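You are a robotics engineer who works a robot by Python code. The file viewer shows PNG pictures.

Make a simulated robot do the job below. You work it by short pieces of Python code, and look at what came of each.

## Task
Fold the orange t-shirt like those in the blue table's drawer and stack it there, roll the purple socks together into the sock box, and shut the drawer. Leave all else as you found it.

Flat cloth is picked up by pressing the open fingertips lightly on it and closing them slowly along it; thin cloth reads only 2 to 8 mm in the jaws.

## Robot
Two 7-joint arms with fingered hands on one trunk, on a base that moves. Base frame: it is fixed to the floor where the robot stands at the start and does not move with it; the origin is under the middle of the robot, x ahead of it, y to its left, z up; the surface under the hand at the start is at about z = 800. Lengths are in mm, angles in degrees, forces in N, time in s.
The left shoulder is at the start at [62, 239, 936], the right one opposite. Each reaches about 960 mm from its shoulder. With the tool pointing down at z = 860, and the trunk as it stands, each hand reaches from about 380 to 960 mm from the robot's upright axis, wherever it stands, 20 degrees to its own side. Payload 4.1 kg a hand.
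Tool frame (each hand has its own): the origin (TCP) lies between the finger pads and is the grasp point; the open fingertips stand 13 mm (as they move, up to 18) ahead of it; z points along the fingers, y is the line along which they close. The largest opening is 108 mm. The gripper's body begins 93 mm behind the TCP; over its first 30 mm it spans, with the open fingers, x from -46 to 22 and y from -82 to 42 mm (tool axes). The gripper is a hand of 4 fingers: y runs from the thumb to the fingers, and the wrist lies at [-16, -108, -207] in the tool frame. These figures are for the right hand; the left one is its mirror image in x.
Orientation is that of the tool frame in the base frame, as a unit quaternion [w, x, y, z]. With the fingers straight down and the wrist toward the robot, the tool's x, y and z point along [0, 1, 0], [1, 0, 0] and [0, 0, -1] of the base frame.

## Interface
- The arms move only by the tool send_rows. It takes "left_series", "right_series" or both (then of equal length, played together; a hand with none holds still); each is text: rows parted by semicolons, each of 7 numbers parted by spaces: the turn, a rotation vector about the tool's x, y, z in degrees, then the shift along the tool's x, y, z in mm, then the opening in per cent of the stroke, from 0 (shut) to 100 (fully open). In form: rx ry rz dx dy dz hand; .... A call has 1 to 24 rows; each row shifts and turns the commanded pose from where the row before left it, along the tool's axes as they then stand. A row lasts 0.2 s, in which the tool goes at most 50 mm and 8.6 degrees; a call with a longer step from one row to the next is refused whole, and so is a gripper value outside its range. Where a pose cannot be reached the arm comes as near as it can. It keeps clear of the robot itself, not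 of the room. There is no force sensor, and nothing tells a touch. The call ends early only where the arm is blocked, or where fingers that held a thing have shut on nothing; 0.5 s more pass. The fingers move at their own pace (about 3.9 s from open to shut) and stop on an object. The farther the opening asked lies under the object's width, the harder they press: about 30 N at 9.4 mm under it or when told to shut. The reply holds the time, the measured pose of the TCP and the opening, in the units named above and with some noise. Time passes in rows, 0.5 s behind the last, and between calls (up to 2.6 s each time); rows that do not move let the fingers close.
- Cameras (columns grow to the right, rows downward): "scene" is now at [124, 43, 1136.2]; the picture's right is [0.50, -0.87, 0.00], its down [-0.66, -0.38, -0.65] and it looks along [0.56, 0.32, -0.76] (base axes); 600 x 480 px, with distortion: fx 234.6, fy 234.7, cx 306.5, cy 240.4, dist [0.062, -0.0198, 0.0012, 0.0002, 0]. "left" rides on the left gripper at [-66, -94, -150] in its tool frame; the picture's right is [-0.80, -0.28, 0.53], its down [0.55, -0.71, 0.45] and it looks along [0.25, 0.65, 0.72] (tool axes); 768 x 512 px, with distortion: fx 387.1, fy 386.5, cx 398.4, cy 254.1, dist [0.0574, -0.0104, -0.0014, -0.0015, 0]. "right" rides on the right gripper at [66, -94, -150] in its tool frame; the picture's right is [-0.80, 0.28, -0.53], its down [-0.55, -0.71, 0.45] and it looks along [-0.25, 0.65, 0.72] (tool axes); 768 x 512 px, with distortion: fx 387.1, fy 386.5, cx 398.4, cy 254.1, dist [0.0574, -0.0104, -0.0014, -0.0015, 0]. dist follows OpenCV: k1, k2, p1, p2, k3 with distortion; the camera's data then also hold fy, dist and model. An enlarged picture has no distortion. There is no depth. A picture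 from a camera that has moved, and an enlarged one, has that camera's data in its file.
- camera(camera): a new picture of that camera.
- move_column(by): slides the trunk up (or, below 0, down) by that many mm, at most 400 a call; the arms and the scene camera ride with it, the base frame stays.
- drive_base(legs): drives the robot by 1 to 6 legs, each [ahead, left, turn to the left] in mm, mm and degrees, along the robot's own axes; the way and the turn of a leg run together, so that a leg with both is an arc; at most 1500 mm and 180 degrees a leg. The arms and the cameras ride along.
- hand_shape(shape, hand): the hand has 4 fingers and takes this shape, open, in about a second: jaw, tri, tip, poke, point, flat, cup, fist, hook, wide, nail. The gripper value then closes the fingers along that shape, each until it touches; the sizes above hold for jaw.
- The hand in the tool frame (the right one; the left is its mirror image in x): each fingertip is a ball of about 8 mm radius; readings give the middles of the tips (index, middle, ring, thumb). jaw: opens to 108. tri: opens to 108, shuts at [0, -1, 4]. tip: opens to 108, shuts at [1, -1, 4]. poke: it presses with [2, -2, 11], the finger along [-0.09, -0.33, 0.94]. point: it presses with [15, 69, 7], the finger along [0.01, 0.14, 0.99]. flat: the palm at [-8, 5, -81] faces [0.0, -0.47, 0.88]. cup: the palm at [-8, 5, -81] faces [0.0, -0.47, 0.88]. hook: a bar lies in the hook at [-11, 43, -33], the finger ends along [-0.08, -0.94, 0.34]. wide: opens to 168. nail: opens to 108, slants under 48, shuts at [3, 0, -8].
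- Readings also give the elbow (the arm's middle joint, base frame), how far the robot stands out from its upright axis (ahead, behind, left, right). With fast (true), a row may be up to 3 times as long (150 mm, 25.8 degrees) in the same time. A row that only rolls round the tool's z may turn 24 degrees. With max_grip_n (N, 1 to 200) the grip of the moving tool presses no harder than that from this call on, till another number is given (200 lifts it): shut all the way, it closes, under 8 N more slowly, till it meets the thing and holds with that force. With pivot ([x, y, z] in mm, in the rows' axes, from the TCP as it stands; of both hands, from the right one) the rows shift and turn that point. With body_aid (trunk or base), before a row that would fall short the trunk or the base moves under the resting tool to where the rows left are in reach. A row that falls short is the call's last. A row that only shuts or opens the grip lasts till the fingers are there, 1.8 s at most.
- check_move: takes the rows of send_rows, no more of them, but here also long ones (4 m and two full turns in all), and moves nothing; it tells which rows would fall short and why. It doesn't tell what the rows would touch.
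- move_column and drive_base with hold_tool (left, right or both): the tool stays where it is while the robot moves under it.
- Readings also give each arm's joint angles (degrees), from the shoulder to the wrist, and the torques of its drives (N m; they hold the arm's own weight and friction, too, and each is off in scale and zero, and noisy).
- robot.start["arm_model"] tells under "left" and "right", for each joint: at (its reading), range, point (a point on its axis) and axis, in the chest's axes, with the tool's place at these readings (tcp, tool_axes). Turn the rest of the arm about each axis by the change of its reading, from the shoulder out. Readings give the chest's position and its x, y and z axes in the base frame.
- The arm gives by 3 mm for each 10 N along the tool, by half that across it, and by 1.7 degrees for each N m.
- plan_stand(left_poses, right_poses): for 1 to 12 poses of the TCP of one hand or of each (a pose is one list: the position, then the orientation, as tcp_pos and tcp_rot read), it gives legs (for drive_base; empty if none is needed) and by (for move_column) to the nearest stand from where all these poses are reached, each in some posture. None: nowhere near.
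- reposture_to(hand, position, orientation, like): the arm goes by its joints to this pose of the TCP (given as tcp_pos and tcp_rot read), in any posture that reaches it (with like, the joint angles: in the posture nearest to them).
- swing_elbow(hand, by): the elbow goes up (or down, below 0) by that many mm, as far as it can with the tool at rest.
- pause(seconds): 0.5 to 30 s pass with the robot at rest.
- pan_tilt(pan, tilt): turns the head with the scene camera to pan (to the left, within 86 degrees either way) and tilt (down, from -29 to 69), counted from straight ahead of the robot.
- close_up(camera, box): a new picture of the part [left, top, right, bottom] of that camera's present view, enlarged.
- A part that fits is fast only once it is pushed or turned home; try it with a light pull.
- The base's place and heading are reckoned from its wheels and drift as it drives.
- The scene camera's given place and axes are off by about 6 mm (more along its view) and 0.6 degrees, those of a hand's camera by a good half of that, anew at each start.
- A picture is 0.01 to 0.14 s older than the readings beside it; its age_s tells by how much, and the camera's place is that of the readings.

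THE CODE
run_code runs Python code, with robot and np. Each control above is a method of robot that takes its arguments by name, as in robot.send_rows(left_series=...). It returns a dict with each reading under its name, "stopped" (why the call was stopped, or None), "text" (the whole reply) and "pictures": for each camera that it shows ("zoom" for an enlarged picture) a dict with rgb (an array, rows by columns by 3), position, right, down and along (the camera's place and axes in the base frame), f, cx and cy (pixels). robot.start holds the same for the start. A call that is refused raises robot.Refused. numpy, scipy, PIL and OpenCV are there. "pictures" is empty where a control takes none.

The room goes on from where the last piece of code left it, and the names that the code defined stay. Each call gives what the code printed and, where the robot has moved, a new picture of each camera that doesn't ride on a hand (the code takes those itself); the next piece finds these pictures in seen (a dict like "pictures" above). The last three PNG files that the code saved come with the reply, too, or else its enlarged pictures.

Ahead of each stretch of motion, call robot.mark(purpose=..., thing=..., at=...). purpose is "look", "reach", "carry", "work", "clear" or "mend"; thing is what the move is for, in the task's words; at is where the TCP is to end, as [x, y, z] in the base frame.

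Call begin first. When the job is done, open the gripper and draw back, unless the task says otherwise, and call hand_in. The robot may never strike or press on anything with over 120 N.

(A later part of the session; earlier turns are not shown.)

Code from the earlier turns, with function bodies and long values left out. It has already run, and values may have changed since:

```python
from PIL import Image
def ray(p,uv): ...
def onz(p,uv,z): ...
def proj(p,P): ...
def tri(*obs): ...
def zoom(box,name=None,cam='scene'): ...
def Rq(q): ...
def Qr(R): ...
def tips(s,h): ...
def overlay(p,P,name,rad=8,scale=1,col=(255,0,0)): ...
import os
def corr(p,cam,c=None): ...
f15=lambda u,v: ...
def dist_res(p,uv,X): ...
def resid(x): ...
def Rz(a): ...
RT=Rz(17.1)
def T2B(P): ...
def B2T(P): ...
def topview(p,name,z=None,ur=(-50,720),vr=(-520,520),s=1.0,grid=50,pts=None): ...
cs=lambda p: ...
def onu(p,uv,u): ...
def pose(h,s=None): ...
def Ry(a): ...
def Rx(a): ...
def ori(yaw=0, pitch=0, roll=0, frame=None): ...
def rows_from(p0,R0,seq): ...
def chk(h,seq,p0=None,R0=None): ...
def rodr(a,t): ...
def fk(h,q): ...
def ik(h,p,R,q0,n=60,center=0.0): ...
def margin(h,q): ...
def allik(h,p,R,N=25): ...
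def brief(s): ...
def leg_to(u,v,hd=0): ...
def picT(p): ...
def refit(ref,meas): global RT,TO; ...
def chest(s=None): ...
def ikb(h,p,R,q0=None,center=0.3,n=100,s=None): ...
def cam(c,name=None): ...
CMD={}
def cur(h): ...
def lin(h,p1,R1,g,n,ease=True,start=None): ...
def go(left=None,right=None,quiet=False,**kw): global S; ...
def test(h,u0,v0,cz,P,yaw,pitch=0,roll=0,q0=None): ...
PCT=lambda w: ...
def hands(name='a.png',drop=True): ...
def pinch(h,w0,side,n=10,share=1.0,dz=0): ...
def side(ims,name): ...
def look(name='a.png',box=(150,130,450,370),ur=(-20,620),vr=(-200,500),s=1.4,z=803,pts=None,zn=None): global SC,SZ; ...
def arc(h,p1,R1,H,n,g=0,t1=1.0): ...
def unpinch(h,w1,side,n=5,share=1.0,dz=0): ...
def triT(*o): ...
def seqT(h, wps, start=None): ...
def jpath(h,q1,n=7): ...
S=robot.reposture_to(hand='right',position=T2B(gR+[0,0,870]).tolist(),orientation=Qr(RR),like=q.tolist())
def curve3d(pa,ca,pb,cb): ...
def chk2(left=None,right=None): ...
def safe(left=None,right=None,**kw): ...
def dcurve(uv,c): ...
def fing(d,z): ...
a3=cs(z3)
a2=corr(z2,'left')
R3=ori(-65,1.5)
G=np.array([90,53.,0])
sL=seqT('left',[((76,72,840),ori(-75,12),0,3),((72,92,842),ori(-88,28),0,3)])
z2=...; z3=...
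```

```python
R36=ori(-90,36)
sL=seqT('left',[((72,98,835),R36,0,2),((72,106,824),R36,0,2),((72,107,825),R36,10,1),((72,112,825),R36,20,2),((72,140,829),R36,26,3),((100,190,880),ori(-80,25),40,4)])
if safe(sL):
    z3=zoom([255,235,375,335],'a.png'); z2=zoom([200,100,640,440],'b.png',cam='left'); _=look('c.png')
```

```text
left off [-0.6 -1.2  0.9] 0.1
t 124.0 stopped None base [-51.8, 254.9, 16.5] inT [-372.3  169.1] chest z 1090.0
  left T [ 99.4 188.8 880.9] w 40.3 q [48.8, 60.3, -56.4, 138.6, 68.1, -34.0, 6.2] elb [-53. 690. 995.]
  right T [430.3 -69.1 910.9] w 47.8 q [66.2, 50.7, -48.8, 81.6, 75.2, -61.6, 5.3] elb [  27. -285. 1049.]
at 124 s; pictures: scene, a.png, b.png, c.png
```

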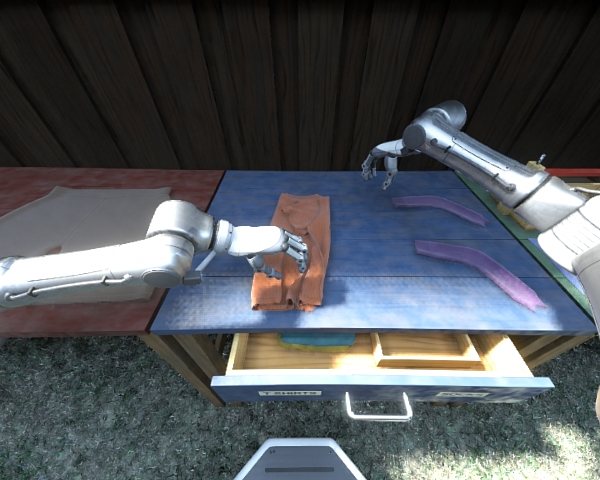

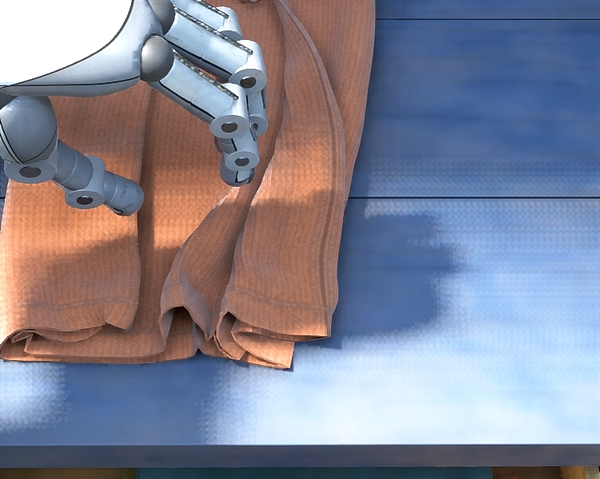

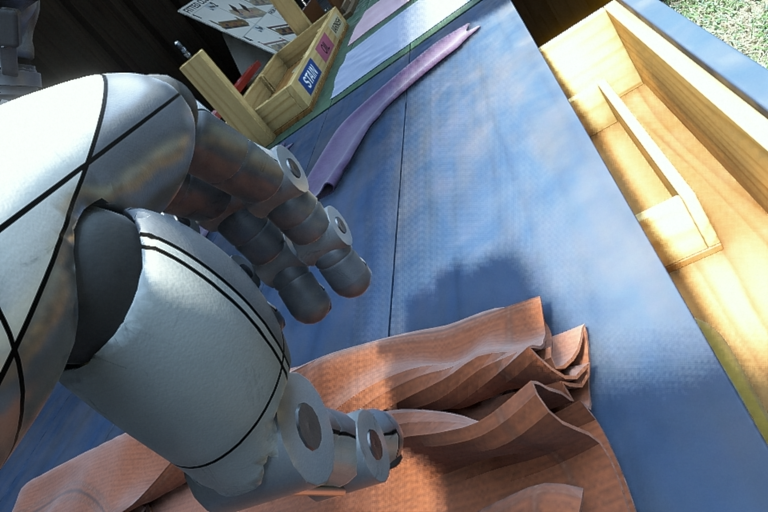

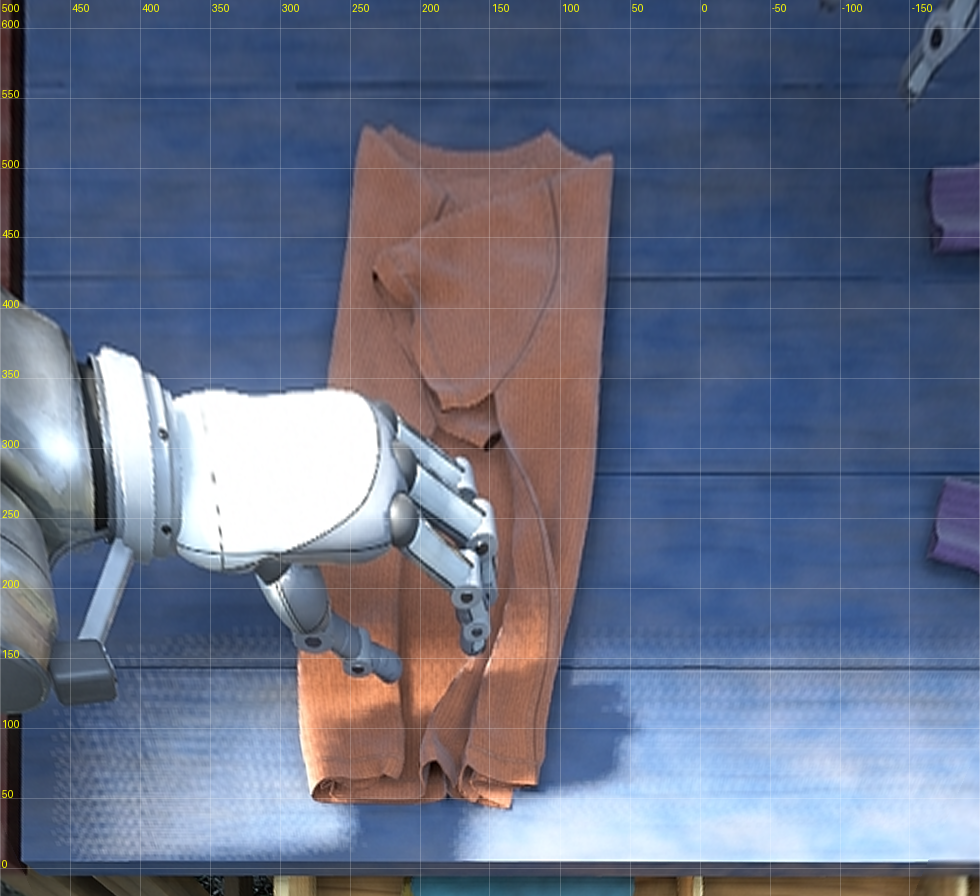

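```python
a3=cs(z3); a2=corr(z2,'left')
print('corner',triT((a3,(331,337)),(a2,(541,296))),'crease',triT((a3,(292,370)),(a2,(585,325))),'margin inner',triT((a3,(228,314)),(a2,(533,348))),'tent',triT((a3,(180,308)),(a2,(535,382))))
print(curve3d(a2,[(490,308),(440,325),(390,336),(340,352)],a3,[(331,337),(335,290),(340,240),(346,190),(345,150),(335,110)]))
```

```text
corner (array([ 55.8, 115.8, 810.6]), [1.0, 1.0]) crease (array([ 43.4, 134.6, 802.8]), [1.6, 1.6]) margin inner (array([ 56.8, 165.3, 830.9]), [1.4, 1.4]) tent (array([ 55.8, 187.5, 838.2]), [1.5, 1.5])
[[ 79.2 112.8 814.7   0.1]
 [105.3 109.1 815.2   0. ]
 [131.9 104.8 818.9   0. ]
 [160.9 103.4 822.4   0. ]]
at 124 s; pictures: none, as the robot has not moved
```

```python
robot.mark(purpose='mend',thing='orange t-shirt, right hem corner',at=T2B([100,135,826]).round().tolist())
Rs=ori(-93,-28); ft=np.array(S['left_fingertips']); fm=(ft[0]+ft[1])/2; off=(Rs@fm)@RT; bias=np.array([-0.3,-1.5,1.2]); print(off)
fg=lambda u,v,z: np.array([u,v,z],float)-off-bias
sL=seqT('left',[(fg(98,105,875),ori(-90,-8),40,5),(fg(98,88,835),Rs,40,3),(fg(98,92,808),Rs,40,3),(fg(98,116,808),Rs,40,4)])
if safe(sL):
    print(B2T(tips(S,'left'))); z3=zoom([275,245,365,325],'a.png'); z2=zoom([280,220,600,440],'b.png',cam='left')
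```

```text
[ -0.6 -22.4 -16.2]
  left off [-0.5 -3.8  2.1] 0.3
t 127.6 stopped None base [-51.8, 254.9, 16.5] inT [-372.3  169.1] chest z 1089.5
  left T [ 98.4 136.1 825.1] w 38.6 q [83.4, 32.3, -78.9, 119.4, 83.0, -75.3, 10.7] elb [  93.  478. 1093.]
  right T [430.  -70.  910.8] w 47.8 q [66.2, 50.7, -48.7, 81.7, 75.2, -61.6, 5.3] elb [  27. -286. 1049.]
[[ 87.8 114.9 807.9]
 [107.2 112.6 808.5]
 [124.3 109.  812.3]
 [102.1 162.  835.3]]
at 128 s; pictures: scene, a.png, b.png
```

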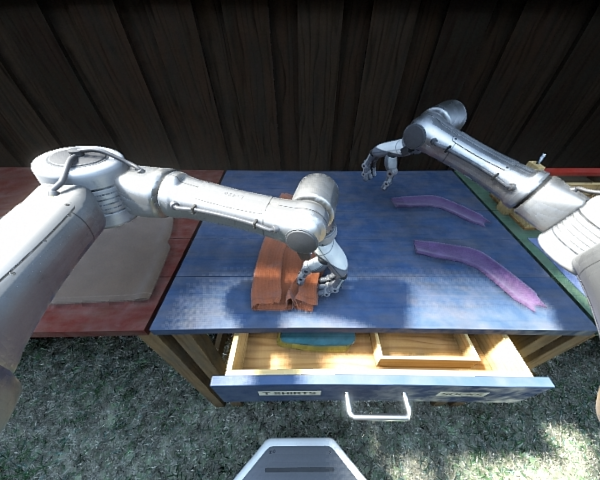

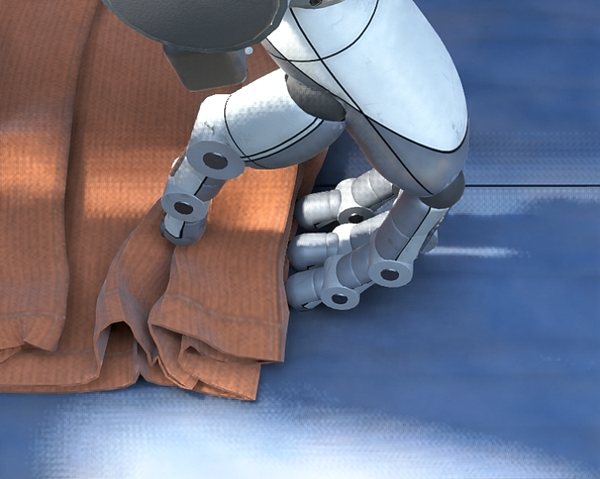

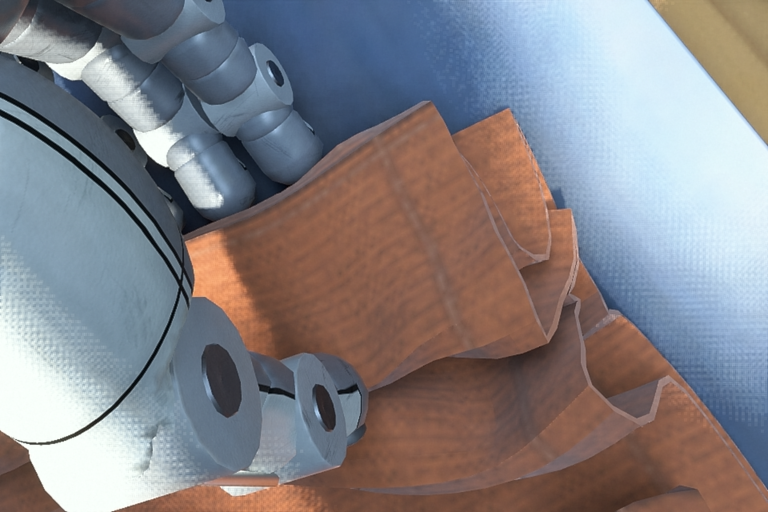

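```python
p0,R=cur('left'); w0=39
sL=[(p0+R[:,1]*0.8*(w0*i/9)/2+[0,0,3*i/9],R,PCT(w0*(1-i/9))) for i in range(1,10)]; sL+=[sL[-1]]
if safe(sL):
    print(B2T(tips(S,'left'))); z3=zoom([275,245,365,325],'a.png'); z2=zoom([280,220,600,440],'b.png',cam='left')
```

```text
left off [-0.6 -1.3  0.2] 0.3
t 130.8 stopped None base [-51.8, 254.9, 16.5] inT [-372.3  169.1] chest z 1089.4
  left T [ 97.6 124.8 818.9] w 1.2 q [83.4, 30.3, -79.4, 118.0, 82.5, -75.4, 11.3] elb [  95.  465. 1089.]
  right T [430.2 -70.  910.7] w 47.8 q [66.2, 50.8, -48.7, 81.8, 75.2, -61.6, 5.4] elb [  27. -286. 1049.]
[[ 87.3 118.5 810. ]
 [107.8 118.7 812.4]
 [125.2 121.3 816.7]
 [ 96.5 128.8 819.7]]
at 131 s; pictures: scene, a.png, b.png
```

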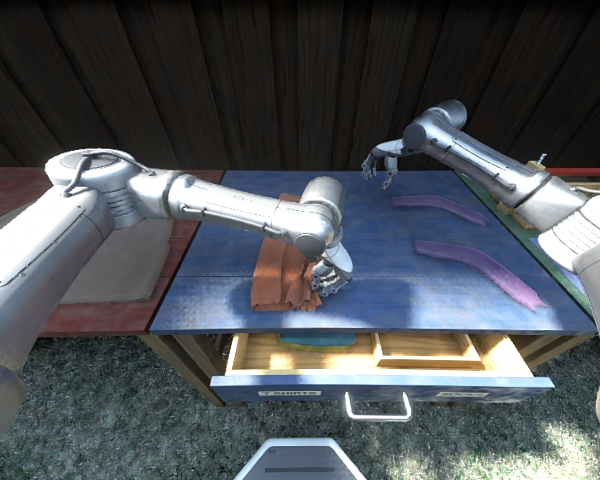

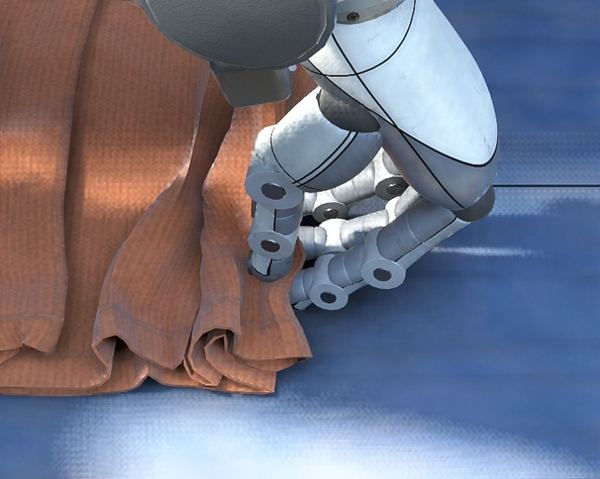

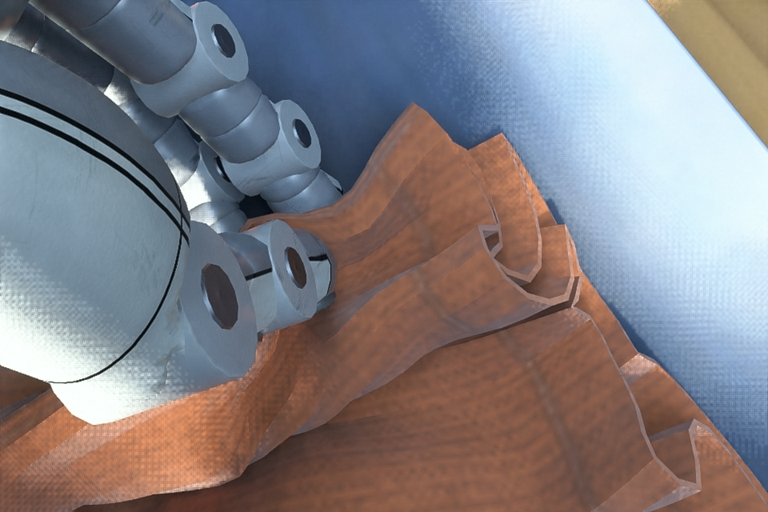

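```python
sL=seqT('left',[((96,105,850),ori(-92,-20),0,3),((94,65,875),ori(-90,-12),0,3),((92,32,874),ori(-90,-12),0,3)])
if safe(sL):
    z3=zoom([245,225,385,335],'a.png'); HP=hands('b.png'); _=look('c.png')
```

```text
left off [-0.3 -1.3  0.4] 0.3
t 133.2 stopped None base [-51.8, 254.9, 16.5] inT [-372.3  169.1] chest z 1089.4
  left T [ 91.7  30.7 874.4] w 0.0 q [83.6, 26.0, -71.6, 115.8, 80.0, -67.8, 16.6] elb [  99.  438. 1085.]
  right T [430.3 -70.1 910.5] w 47.8 q [66.2, 50.8, -48.7, 81.8, 75.1, -61.7, 5.4] elb [  27. -286. 1049.]
at 133 s; pictures: scene, a.png, b.png, c.png
```

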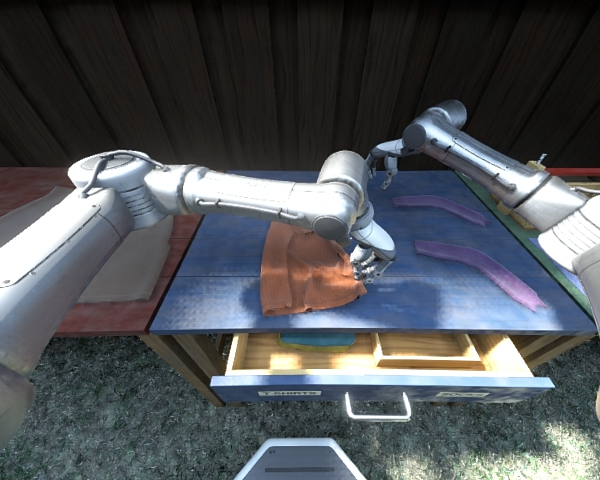

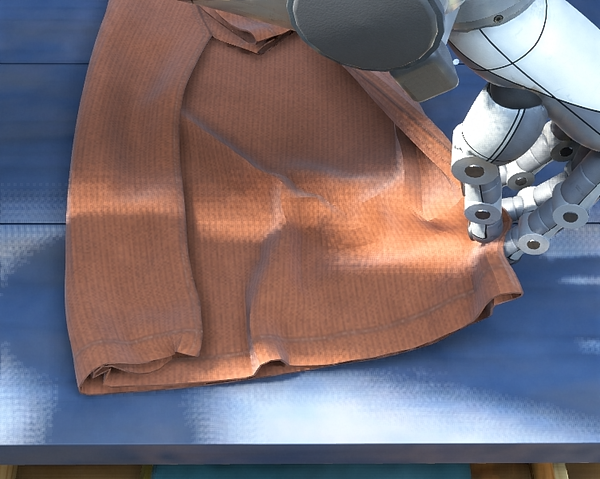

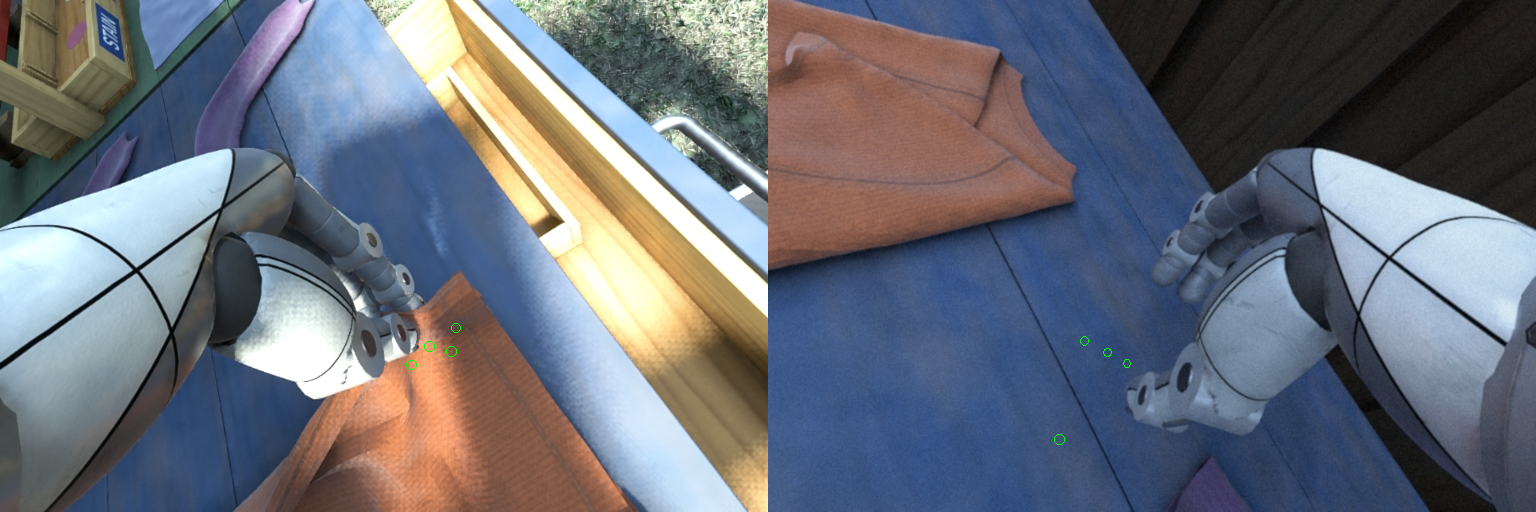

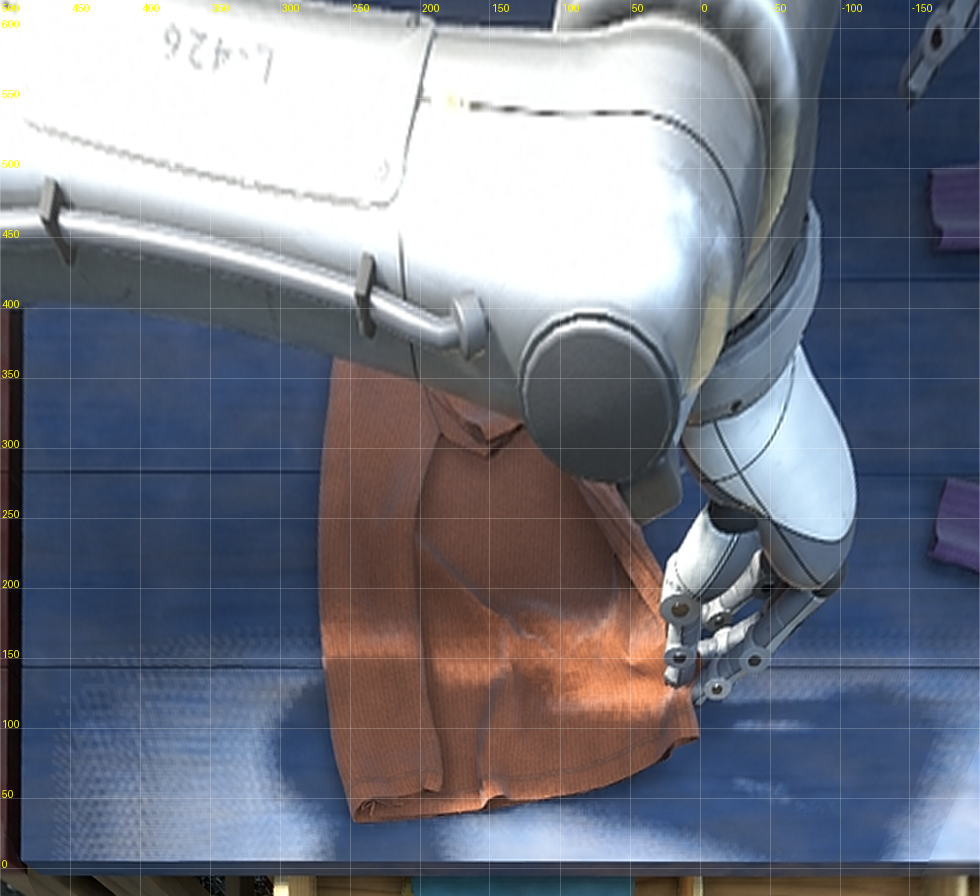

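```python
sL=seqT('left',[((83,40,852),ori(-90,-2),0,2),((80,62,848),ori(-90,12),0,2),((80,95,846),ori(-90,26),0,3),((80,126,830),ori(-90,36),0,3)])
if safe(sL):
    z3=zoom([245,225,385,335],'a.png'); z2=zoom([200,160,640,500],'b.png',cam='left'); _=look('c.png')
```

```text
left off [-0.  -1.4  1. ] 0.2
t 136.6 stopped None base [-51.8, 254.9, 16.5] inT [-372.3  169.1] chest z 1089.4
  left T [ 80.  124.6 831. ] w 0.0 q [50.2, 53.0, -67.2, 130.9, 81.7, -18.3, -17.4] elb [-28. 655. 965.]
  right T [430.2 -69.2 910.8] w 47.8 q [66.2, 50.7, -48.7, 81.6, 75.2, -61.6, 5.3] elb [  27. -285. 1049.]
at 137 s; pictures: scene, a.png, b.png, c.png
```

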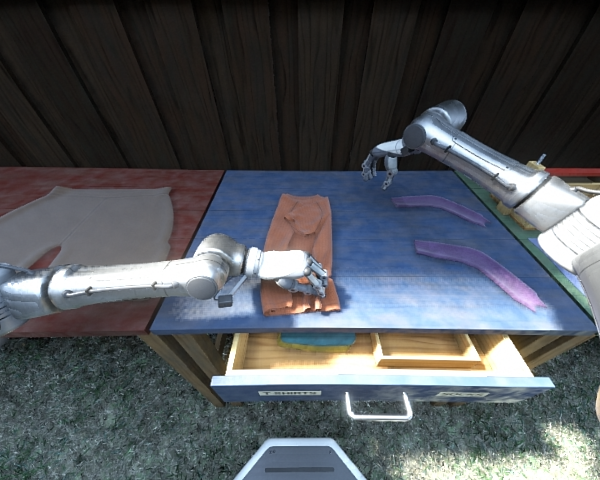

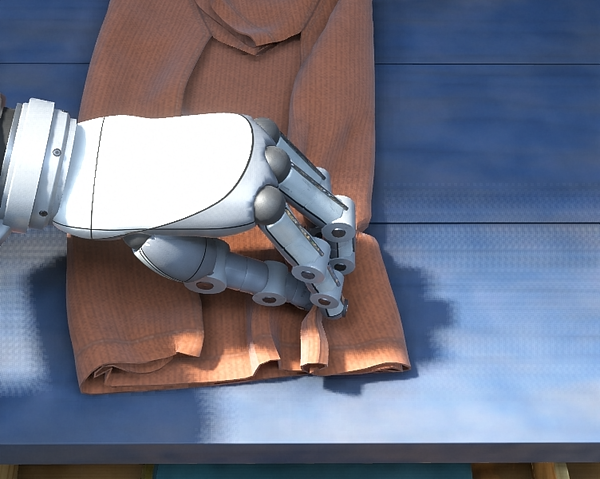

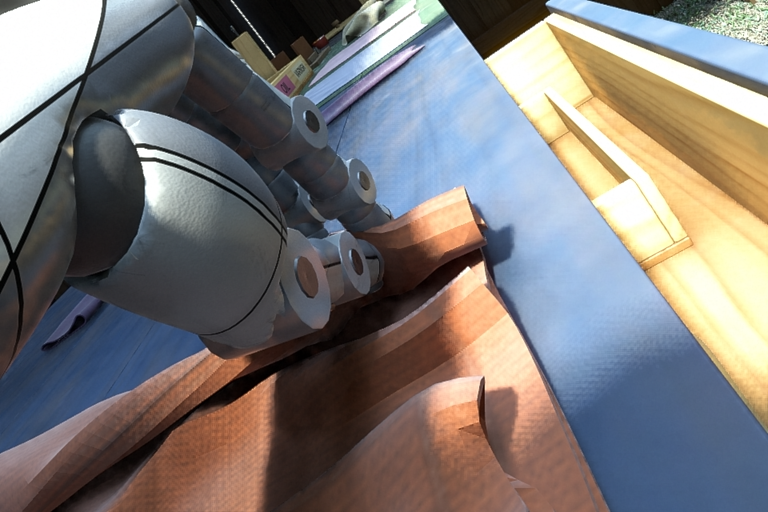

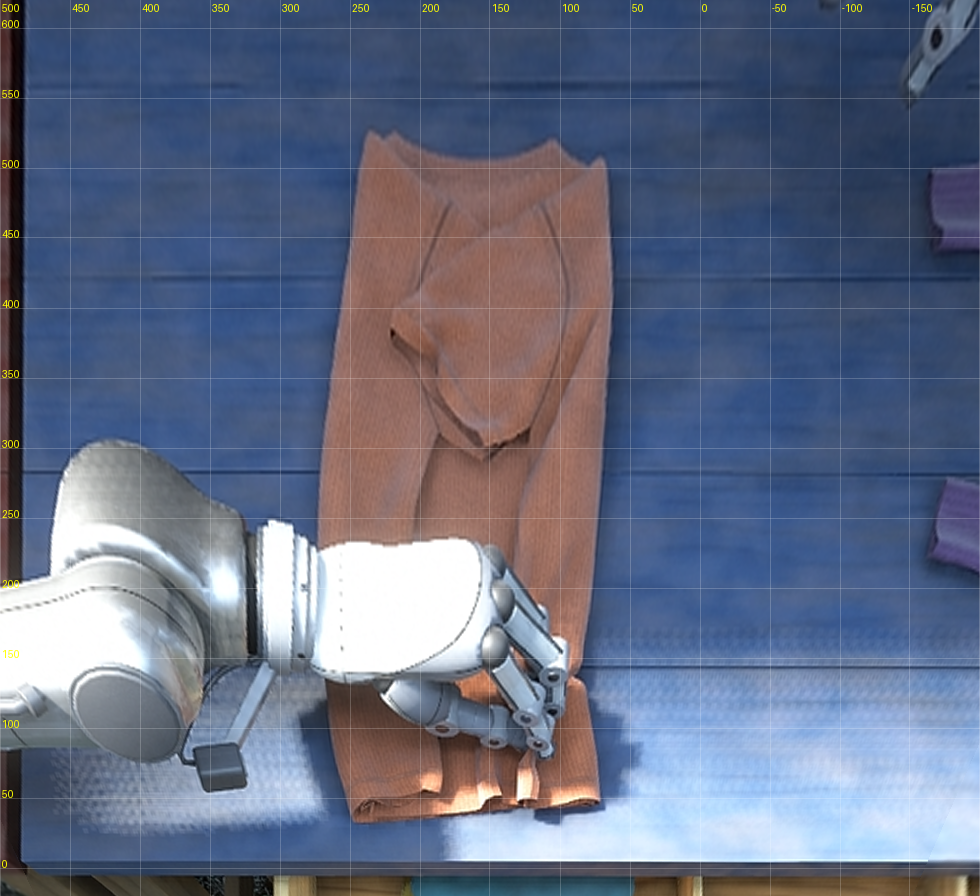

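```python
robot.mark(purpose='clear',thing='orange t-shirt, right hem corner',at=T2B([110,170,890]).round().tolist())
R36=ori(-90,36)
sL=seqT('left',[((80,127,833),R36,10,1),((80,131,836),R36,20,2),((80,146,846),R36,26,2),((105,175,895),ori(-80,25),40,3)])
if safe(sL):
    robot.mark(purpose='reach',thing='orange t-shirt, shoulder corners',at=T2B([479,92,816]).round().tolist())
    RL=ori(-22,-2); RR=ori(22,-2)
    aL=lin('left',T2B([488,222,865]),RL,PCT(44),14); aR=lin('right',T2B([478,88,865]),RR,PCT(44),14)
    _=look('c.png')
    if safe(aL,aR):
        HP=hands('a.png')
        topview([HP['left'],HP['right']][0],'_l.png',z=808,ur=(380,580),vr=(20,300),s=2.5,grid=20,pts=B2T(np.r_[tips(S,'left'),tips(S,'right')]))
        topview([HP['left'],HP['right']][1],'_r.png',z=808,ur=(380,580),vr=(20,300),s=2.5,grid=20,pts=B2T(np.r_[tips(S,'left'),tips(S,'right')]))
        side([np.array(Image.open('_l.png')),np.array(Image.open('_r.png'))],'b.png'); os.remove('_l.png'); os.remove('_r.png')
```

```text
left off [-0.5 -1.8  1.3] 0.1
t 138.8 stopped None base [-51.8, 254.9, 16.5] inT [-372.3  169.1] chest z 1089.3
  left T [104.5 173.2 896.3] w 40.0 q [54.3, 59.8, -60.1, 138.0, 66.1, -32.5, 11.2] elb [ -34.  681. 1014.]
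  right T [430.2 -69.2 910.7] w 47.8 q [66.2, 50.7, -48.7, 81.6, 75.2, -61.6, 5.3] elb [  27. -285. 1049.]
  left off [ 0.3 -2.5 -0.1] 0.2
  right off [-0.3  0.   0.9] 0.5
t 142.7 stopped None base [-51.8, 254.9, 16.5] inT [-372.3  169.1] chest z 1088.9
  left T [488.3 219.5 864.9] w 43.5 q [80.6, 25.6, -67.1, 56.6, 66.5, -58.2, 27.8] elb [  97.  442. 1066.]
  right T [477.7  88.  865.9] w 45.5 q [74.6, 28.0, -57.1, 63.0, 59.1, -63.6, 26.3] elb [  88. -136. 1037.]
at 143 s; pictures: scene, c.png, a.png, b.png
```

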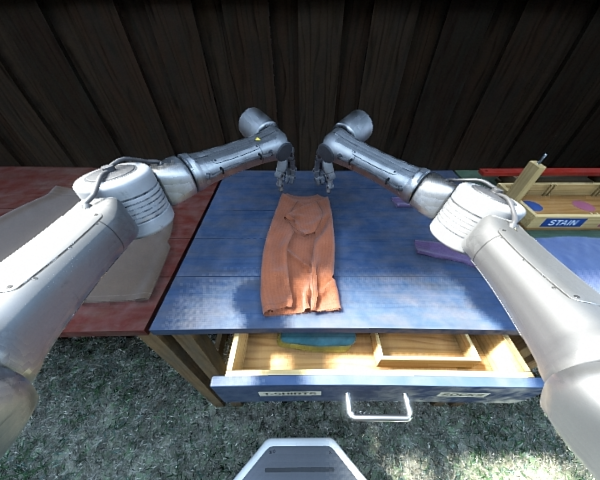

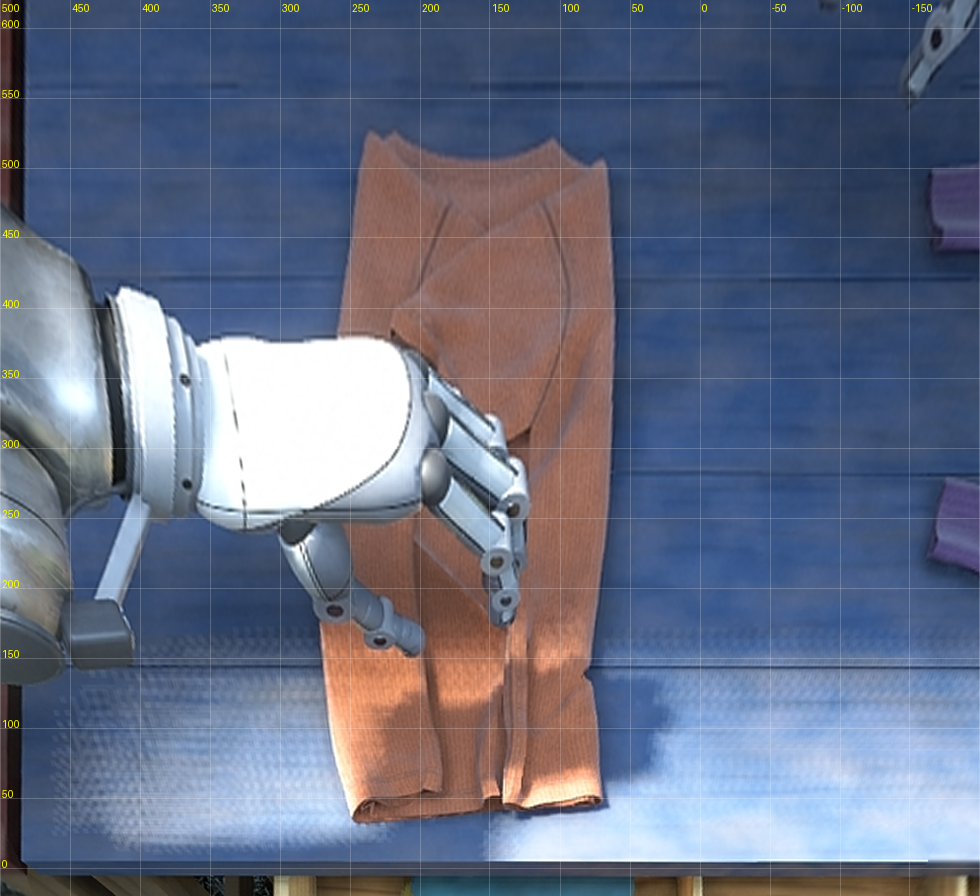

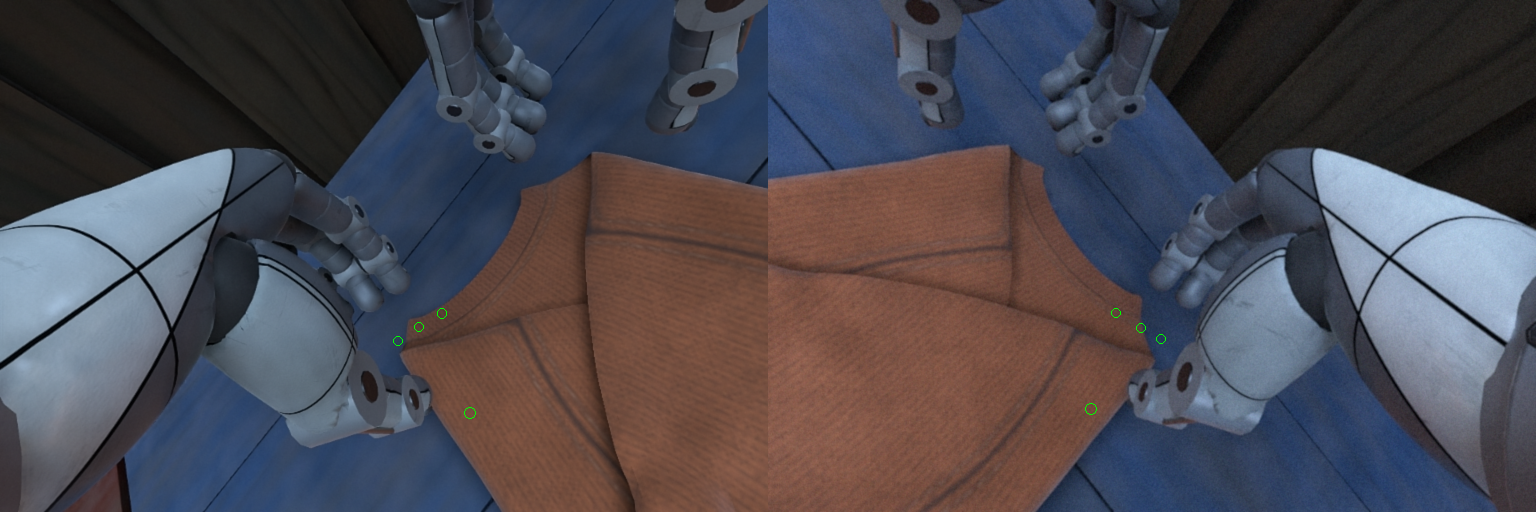

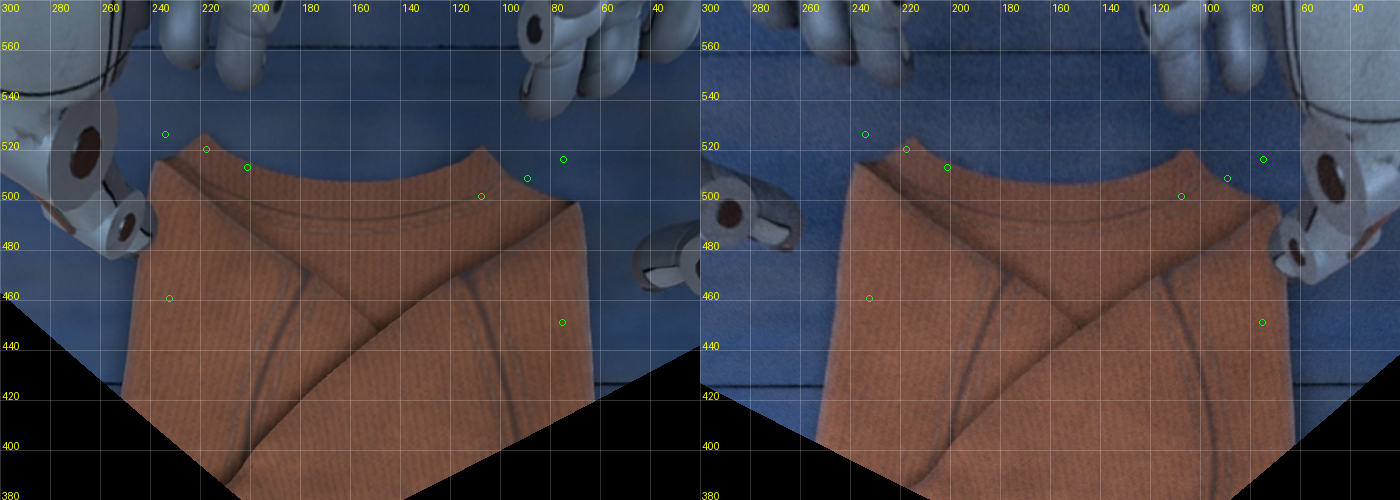

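```python
dL=lin('left',T2B([483,219,813]),RL,PCT(44),6); dR=lin('right',T2B([473,91,812.5]),RR,PCT(44),6)
if safe(dL,dR):
    print(B2T(tips(S,'left')),B2T(tips(S,'right')))
    robot.mark(purpose='work',thing='orange t-shirt, fold in half',at=T2B([95,100,845]).round().tolist())
    go(left=pinch('left',44,-1,n=11,share=0.6,dz=-1),right=pinch('right',45,-1,n=11,share=0.6,dz=-1)); print(S['left_fingertips'],S['right_fingertips'])
    HP=hands('a.png')
```

```text
left off [ 0.2 -2.6  2.7] 0.2
  right off [-0.1  0.5  2.7] 0.6
t 144.4 stopped None base [-51.8, 254.9, 16.5] inT [-372.3  169.1] chest z 1089.9
  left T [483.2 216.4 815.7] w 43.8 q [76.6, 24.0, -68.0, 56.1, 63.0, -54.6, 29.1] elb [  92.  440. 1037.]
  right T [472.9  91.5 815.2] w 45.8 q [71.3, 26.7, -59.7, 62.4, 56.8, -58.9, 27.7] elb [  82. -134. 1012.]
[[507.9 198.  811.5]
 [513.6 214.7 811.4]
 [521.3 230.9 813.4]
 [455.5 229.1 814.3]] [[497.4 110.3 811.2]
 [503.9  92.5 810.4]
 [511.2  77.9 814.2]
 [445.6  78.8 814.3]]
  left off [-0.7 -2.6  2.8] 0.3
  right off [0.2 0.5 3.1] 0.7
t 147.3 stopped None base [-51.9, 254.9, 16.5] inT [-372.4  169.1] chest z 1088.6
  left T [470.1 221.3 814.8] w 6.7 q [75.9, 27.1, -69.4, 62.1, 62.2, -55.0, 32.8] elb [  90.  461. 1037.]
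  right T [460.7  86.5 814.6] w 5.5 q [69.8, 28.8, -59.4, 67.2, 55.6, -60.2, 29.8] elb [  78. -151. 1006.]
[[-2.8, 12.6, 4.4], [10.1, 7.9, 1.0], [26.6, 5.9, -0.1], [-4.2, 0.0, -1.5]] [[3.0, 13.5, 3.5], [-9.6, 8.2, 3.3], [-27.0, 5.8, 0.4], [3.0, 0.3, -0.9]]
at 147 s; pictures: scene, a.png
```

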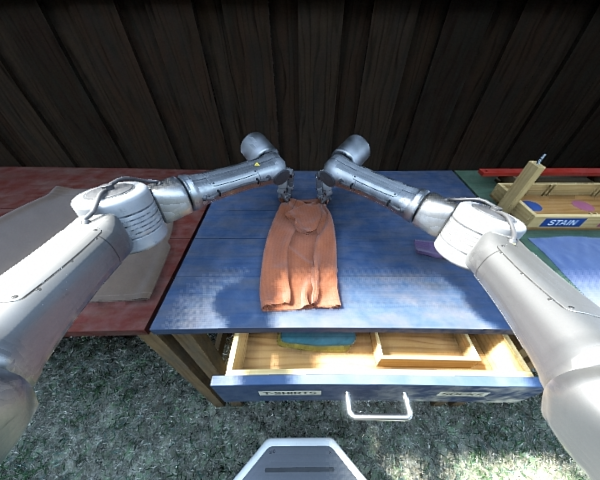

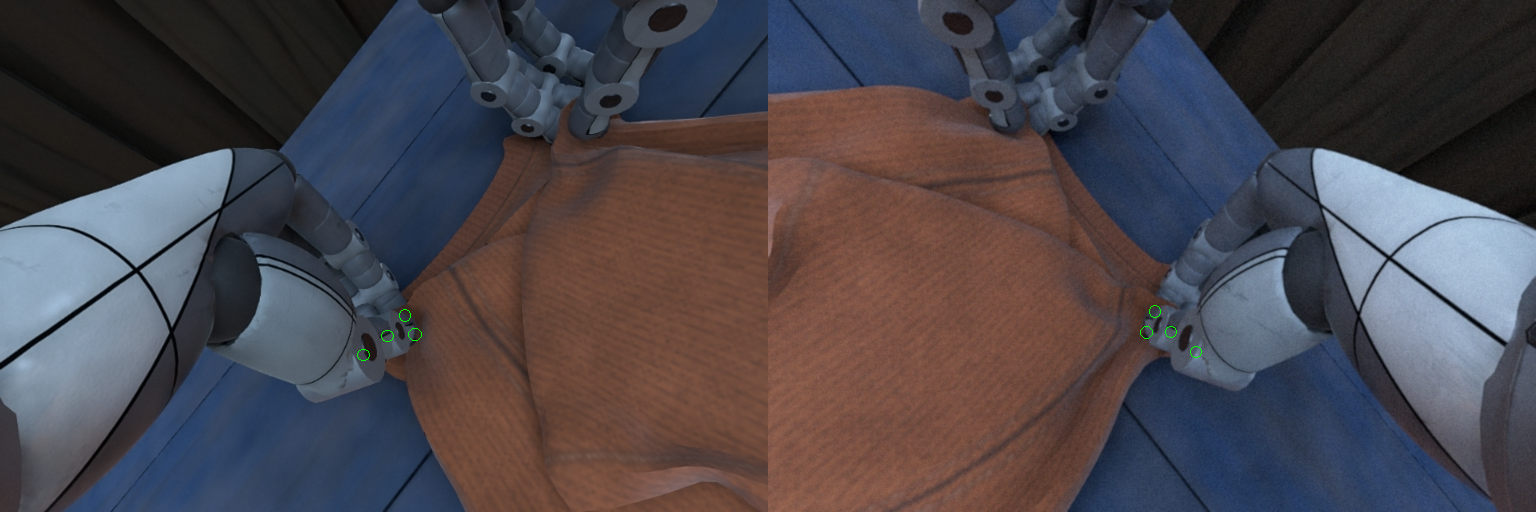

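```python
def both(wps,yaw=22):
    L=seqT('left',[((u+dl,vc+hw,z),ori(-yw,pt),w,n) for (u,dl,vc,hw,z,yw,pt,w,n) in wps])
    R=seqT('right',[((u-dl,vc-hw,z),ori(yw,pt),w,n) for (u,dl,vc,hw,z,yw,pt,w,n) in wps]); return L,R
sL,sR=both([(458,5,155,69,845,22,-2,0,2),(425,5,157,69,900,22,0,0,3),(365,3,159,69,945,22,4,0,3),(295,0,161,69,965,22,10,0,3)])
if safe(sL,sR):
    HP=hands('a.png'); _=look('c.png',zn='b.png')
```

```text
left off [ 0.1 -1.8  0.4] 0.4
  right off [ 0.7 -0.5  0.7] 0.2
t 150.2 stopped None base [-51.8, 254.9, 16.5] inT [-372.3  169.1] chest z 1089.2
  left T [295.1 228.2 965.4] w 0.0 q [72.8, 50.9, -62.1, 119.4, 46.8, -72.4, 64.6] elb [  39.  608. 1079.]
  right T [295.7  91.5 965.7] w 4.9 q [64.7, 47.0, -50.9, 119.5, 44.7, -79.4, 57.3] elb [  34. -268. 1028.]
at 151 s; pictures: scene, a.png, b.png, c.png
```

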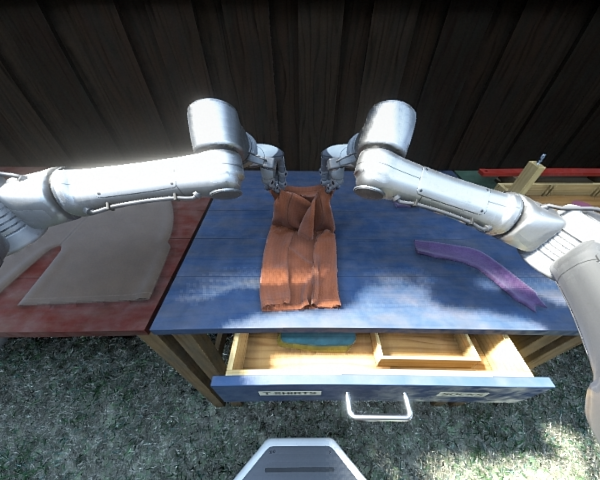

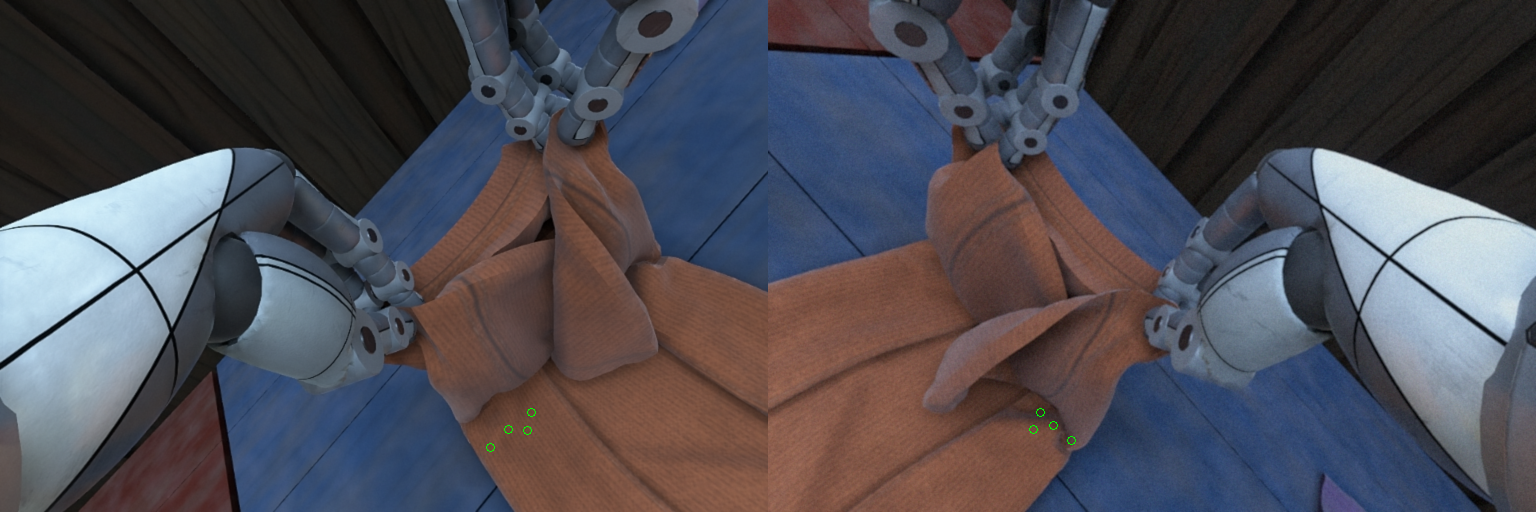

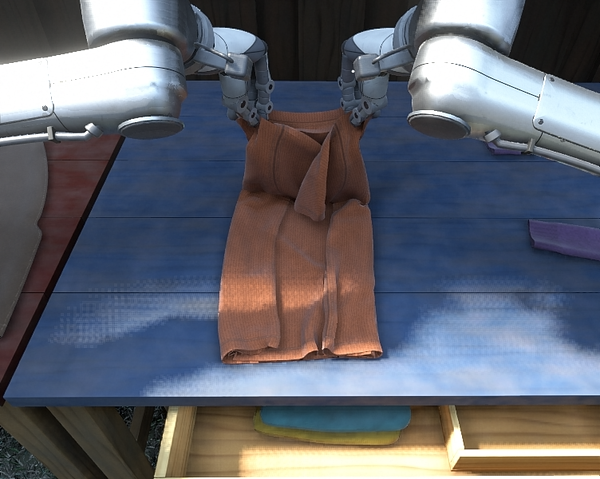

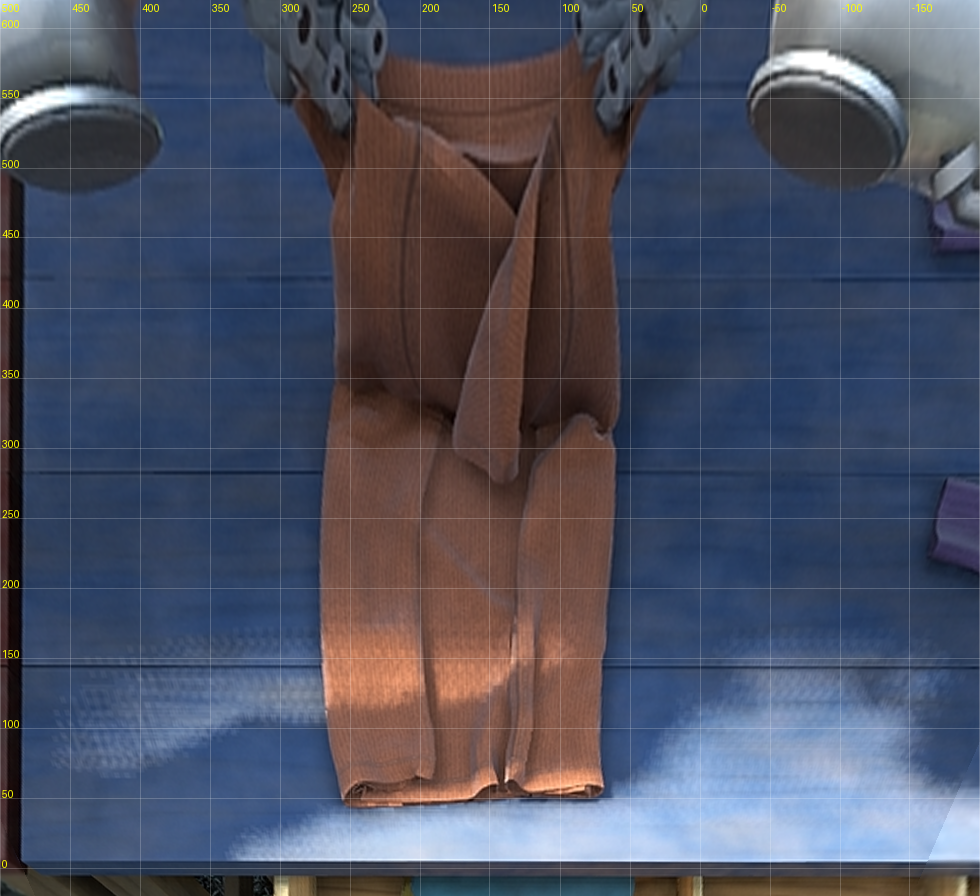

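```python
S=robot.drive_base(legs=[[-195,0,0]],hold_tool='both'); CMD.clear(); brief(S)
_=look('c.png',box=(210,130,410,290),zn='b.png')
```

```text
t 156.9 stopped None base [-238.2, 198.4, 16.7] inT [-567.1  167.5] chest z 1089.7
  left T [296.1 229.  965.9] w 0.0 q [81.4, 35.1, -63.7, 72.3, 59.0, -56.0, 37.0] elb [-106.  501. 1094.]
  right T [296.6  92.6 965.8] w 4.9 q [76.4, 33.1, -53.5, 72.5, 53.7, -61.3, 32.3] elb [-108. -165. 1063.]
at 157 s; pictures: scene, b.png, c.png
```

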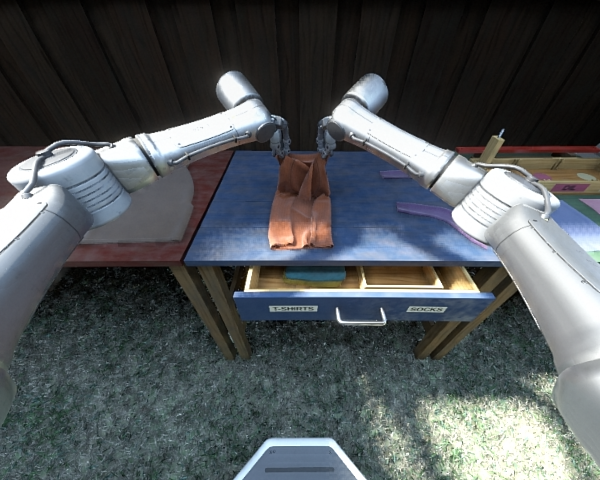

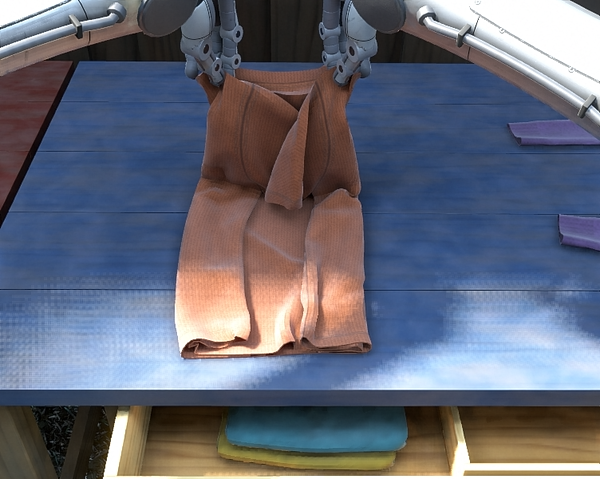

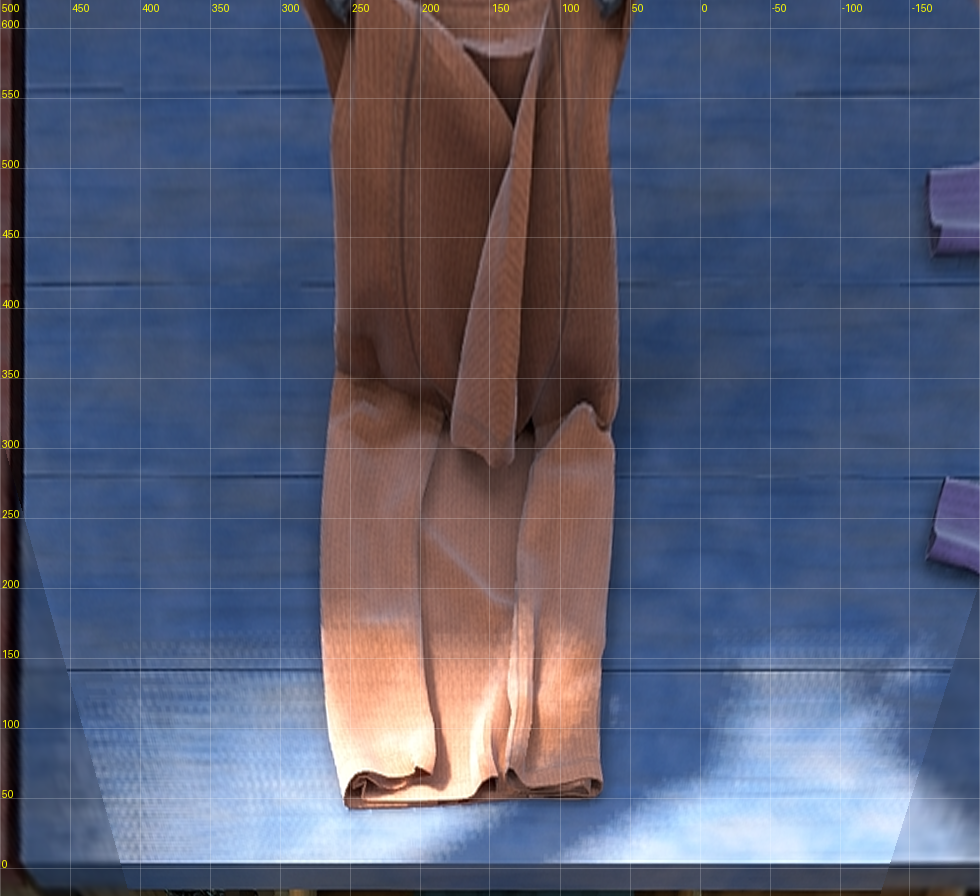

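```python
sL,sR=both([(270,0,163,69,995,22,14,0,3),(200,-2,165,69,978,22,22,0,3),(140,-3,165,69,930,22,30,0,3),(108,-4,163,69,872,22,36,0,3)])
if safe(sL,sR):
    HP=hands('a.png'); _=look('c.png',box=(230,150,390,280),zn='b.png',ur=(-40,400),vr=(-50,380),s=2,z=812)
```

```text
left off [-1.2  0.1 -0.1] 0.2
  right off [-1.1  0.6 -0.4] 0.3
t 159.9 stopped None base [-238.2, 198.4, 16.7] inT [-567.1  167.5] chest z 1090.6
  left T [102.8 232.1 871.9] w 0.0 q [43.5, 44.8, -59.7, 118.5, -6.5, -55.9, 72.3] elb [-230.  624.  908.]
  right T [110.9  94.6 871.6] w 4.9 q [37.8, 40.0, -50.8, 117.8, -3.5, -55.5, 61.4] elb [-247. -272.  871.]
at 160 s; pictures: scene, a.png, b.png, c.png
```

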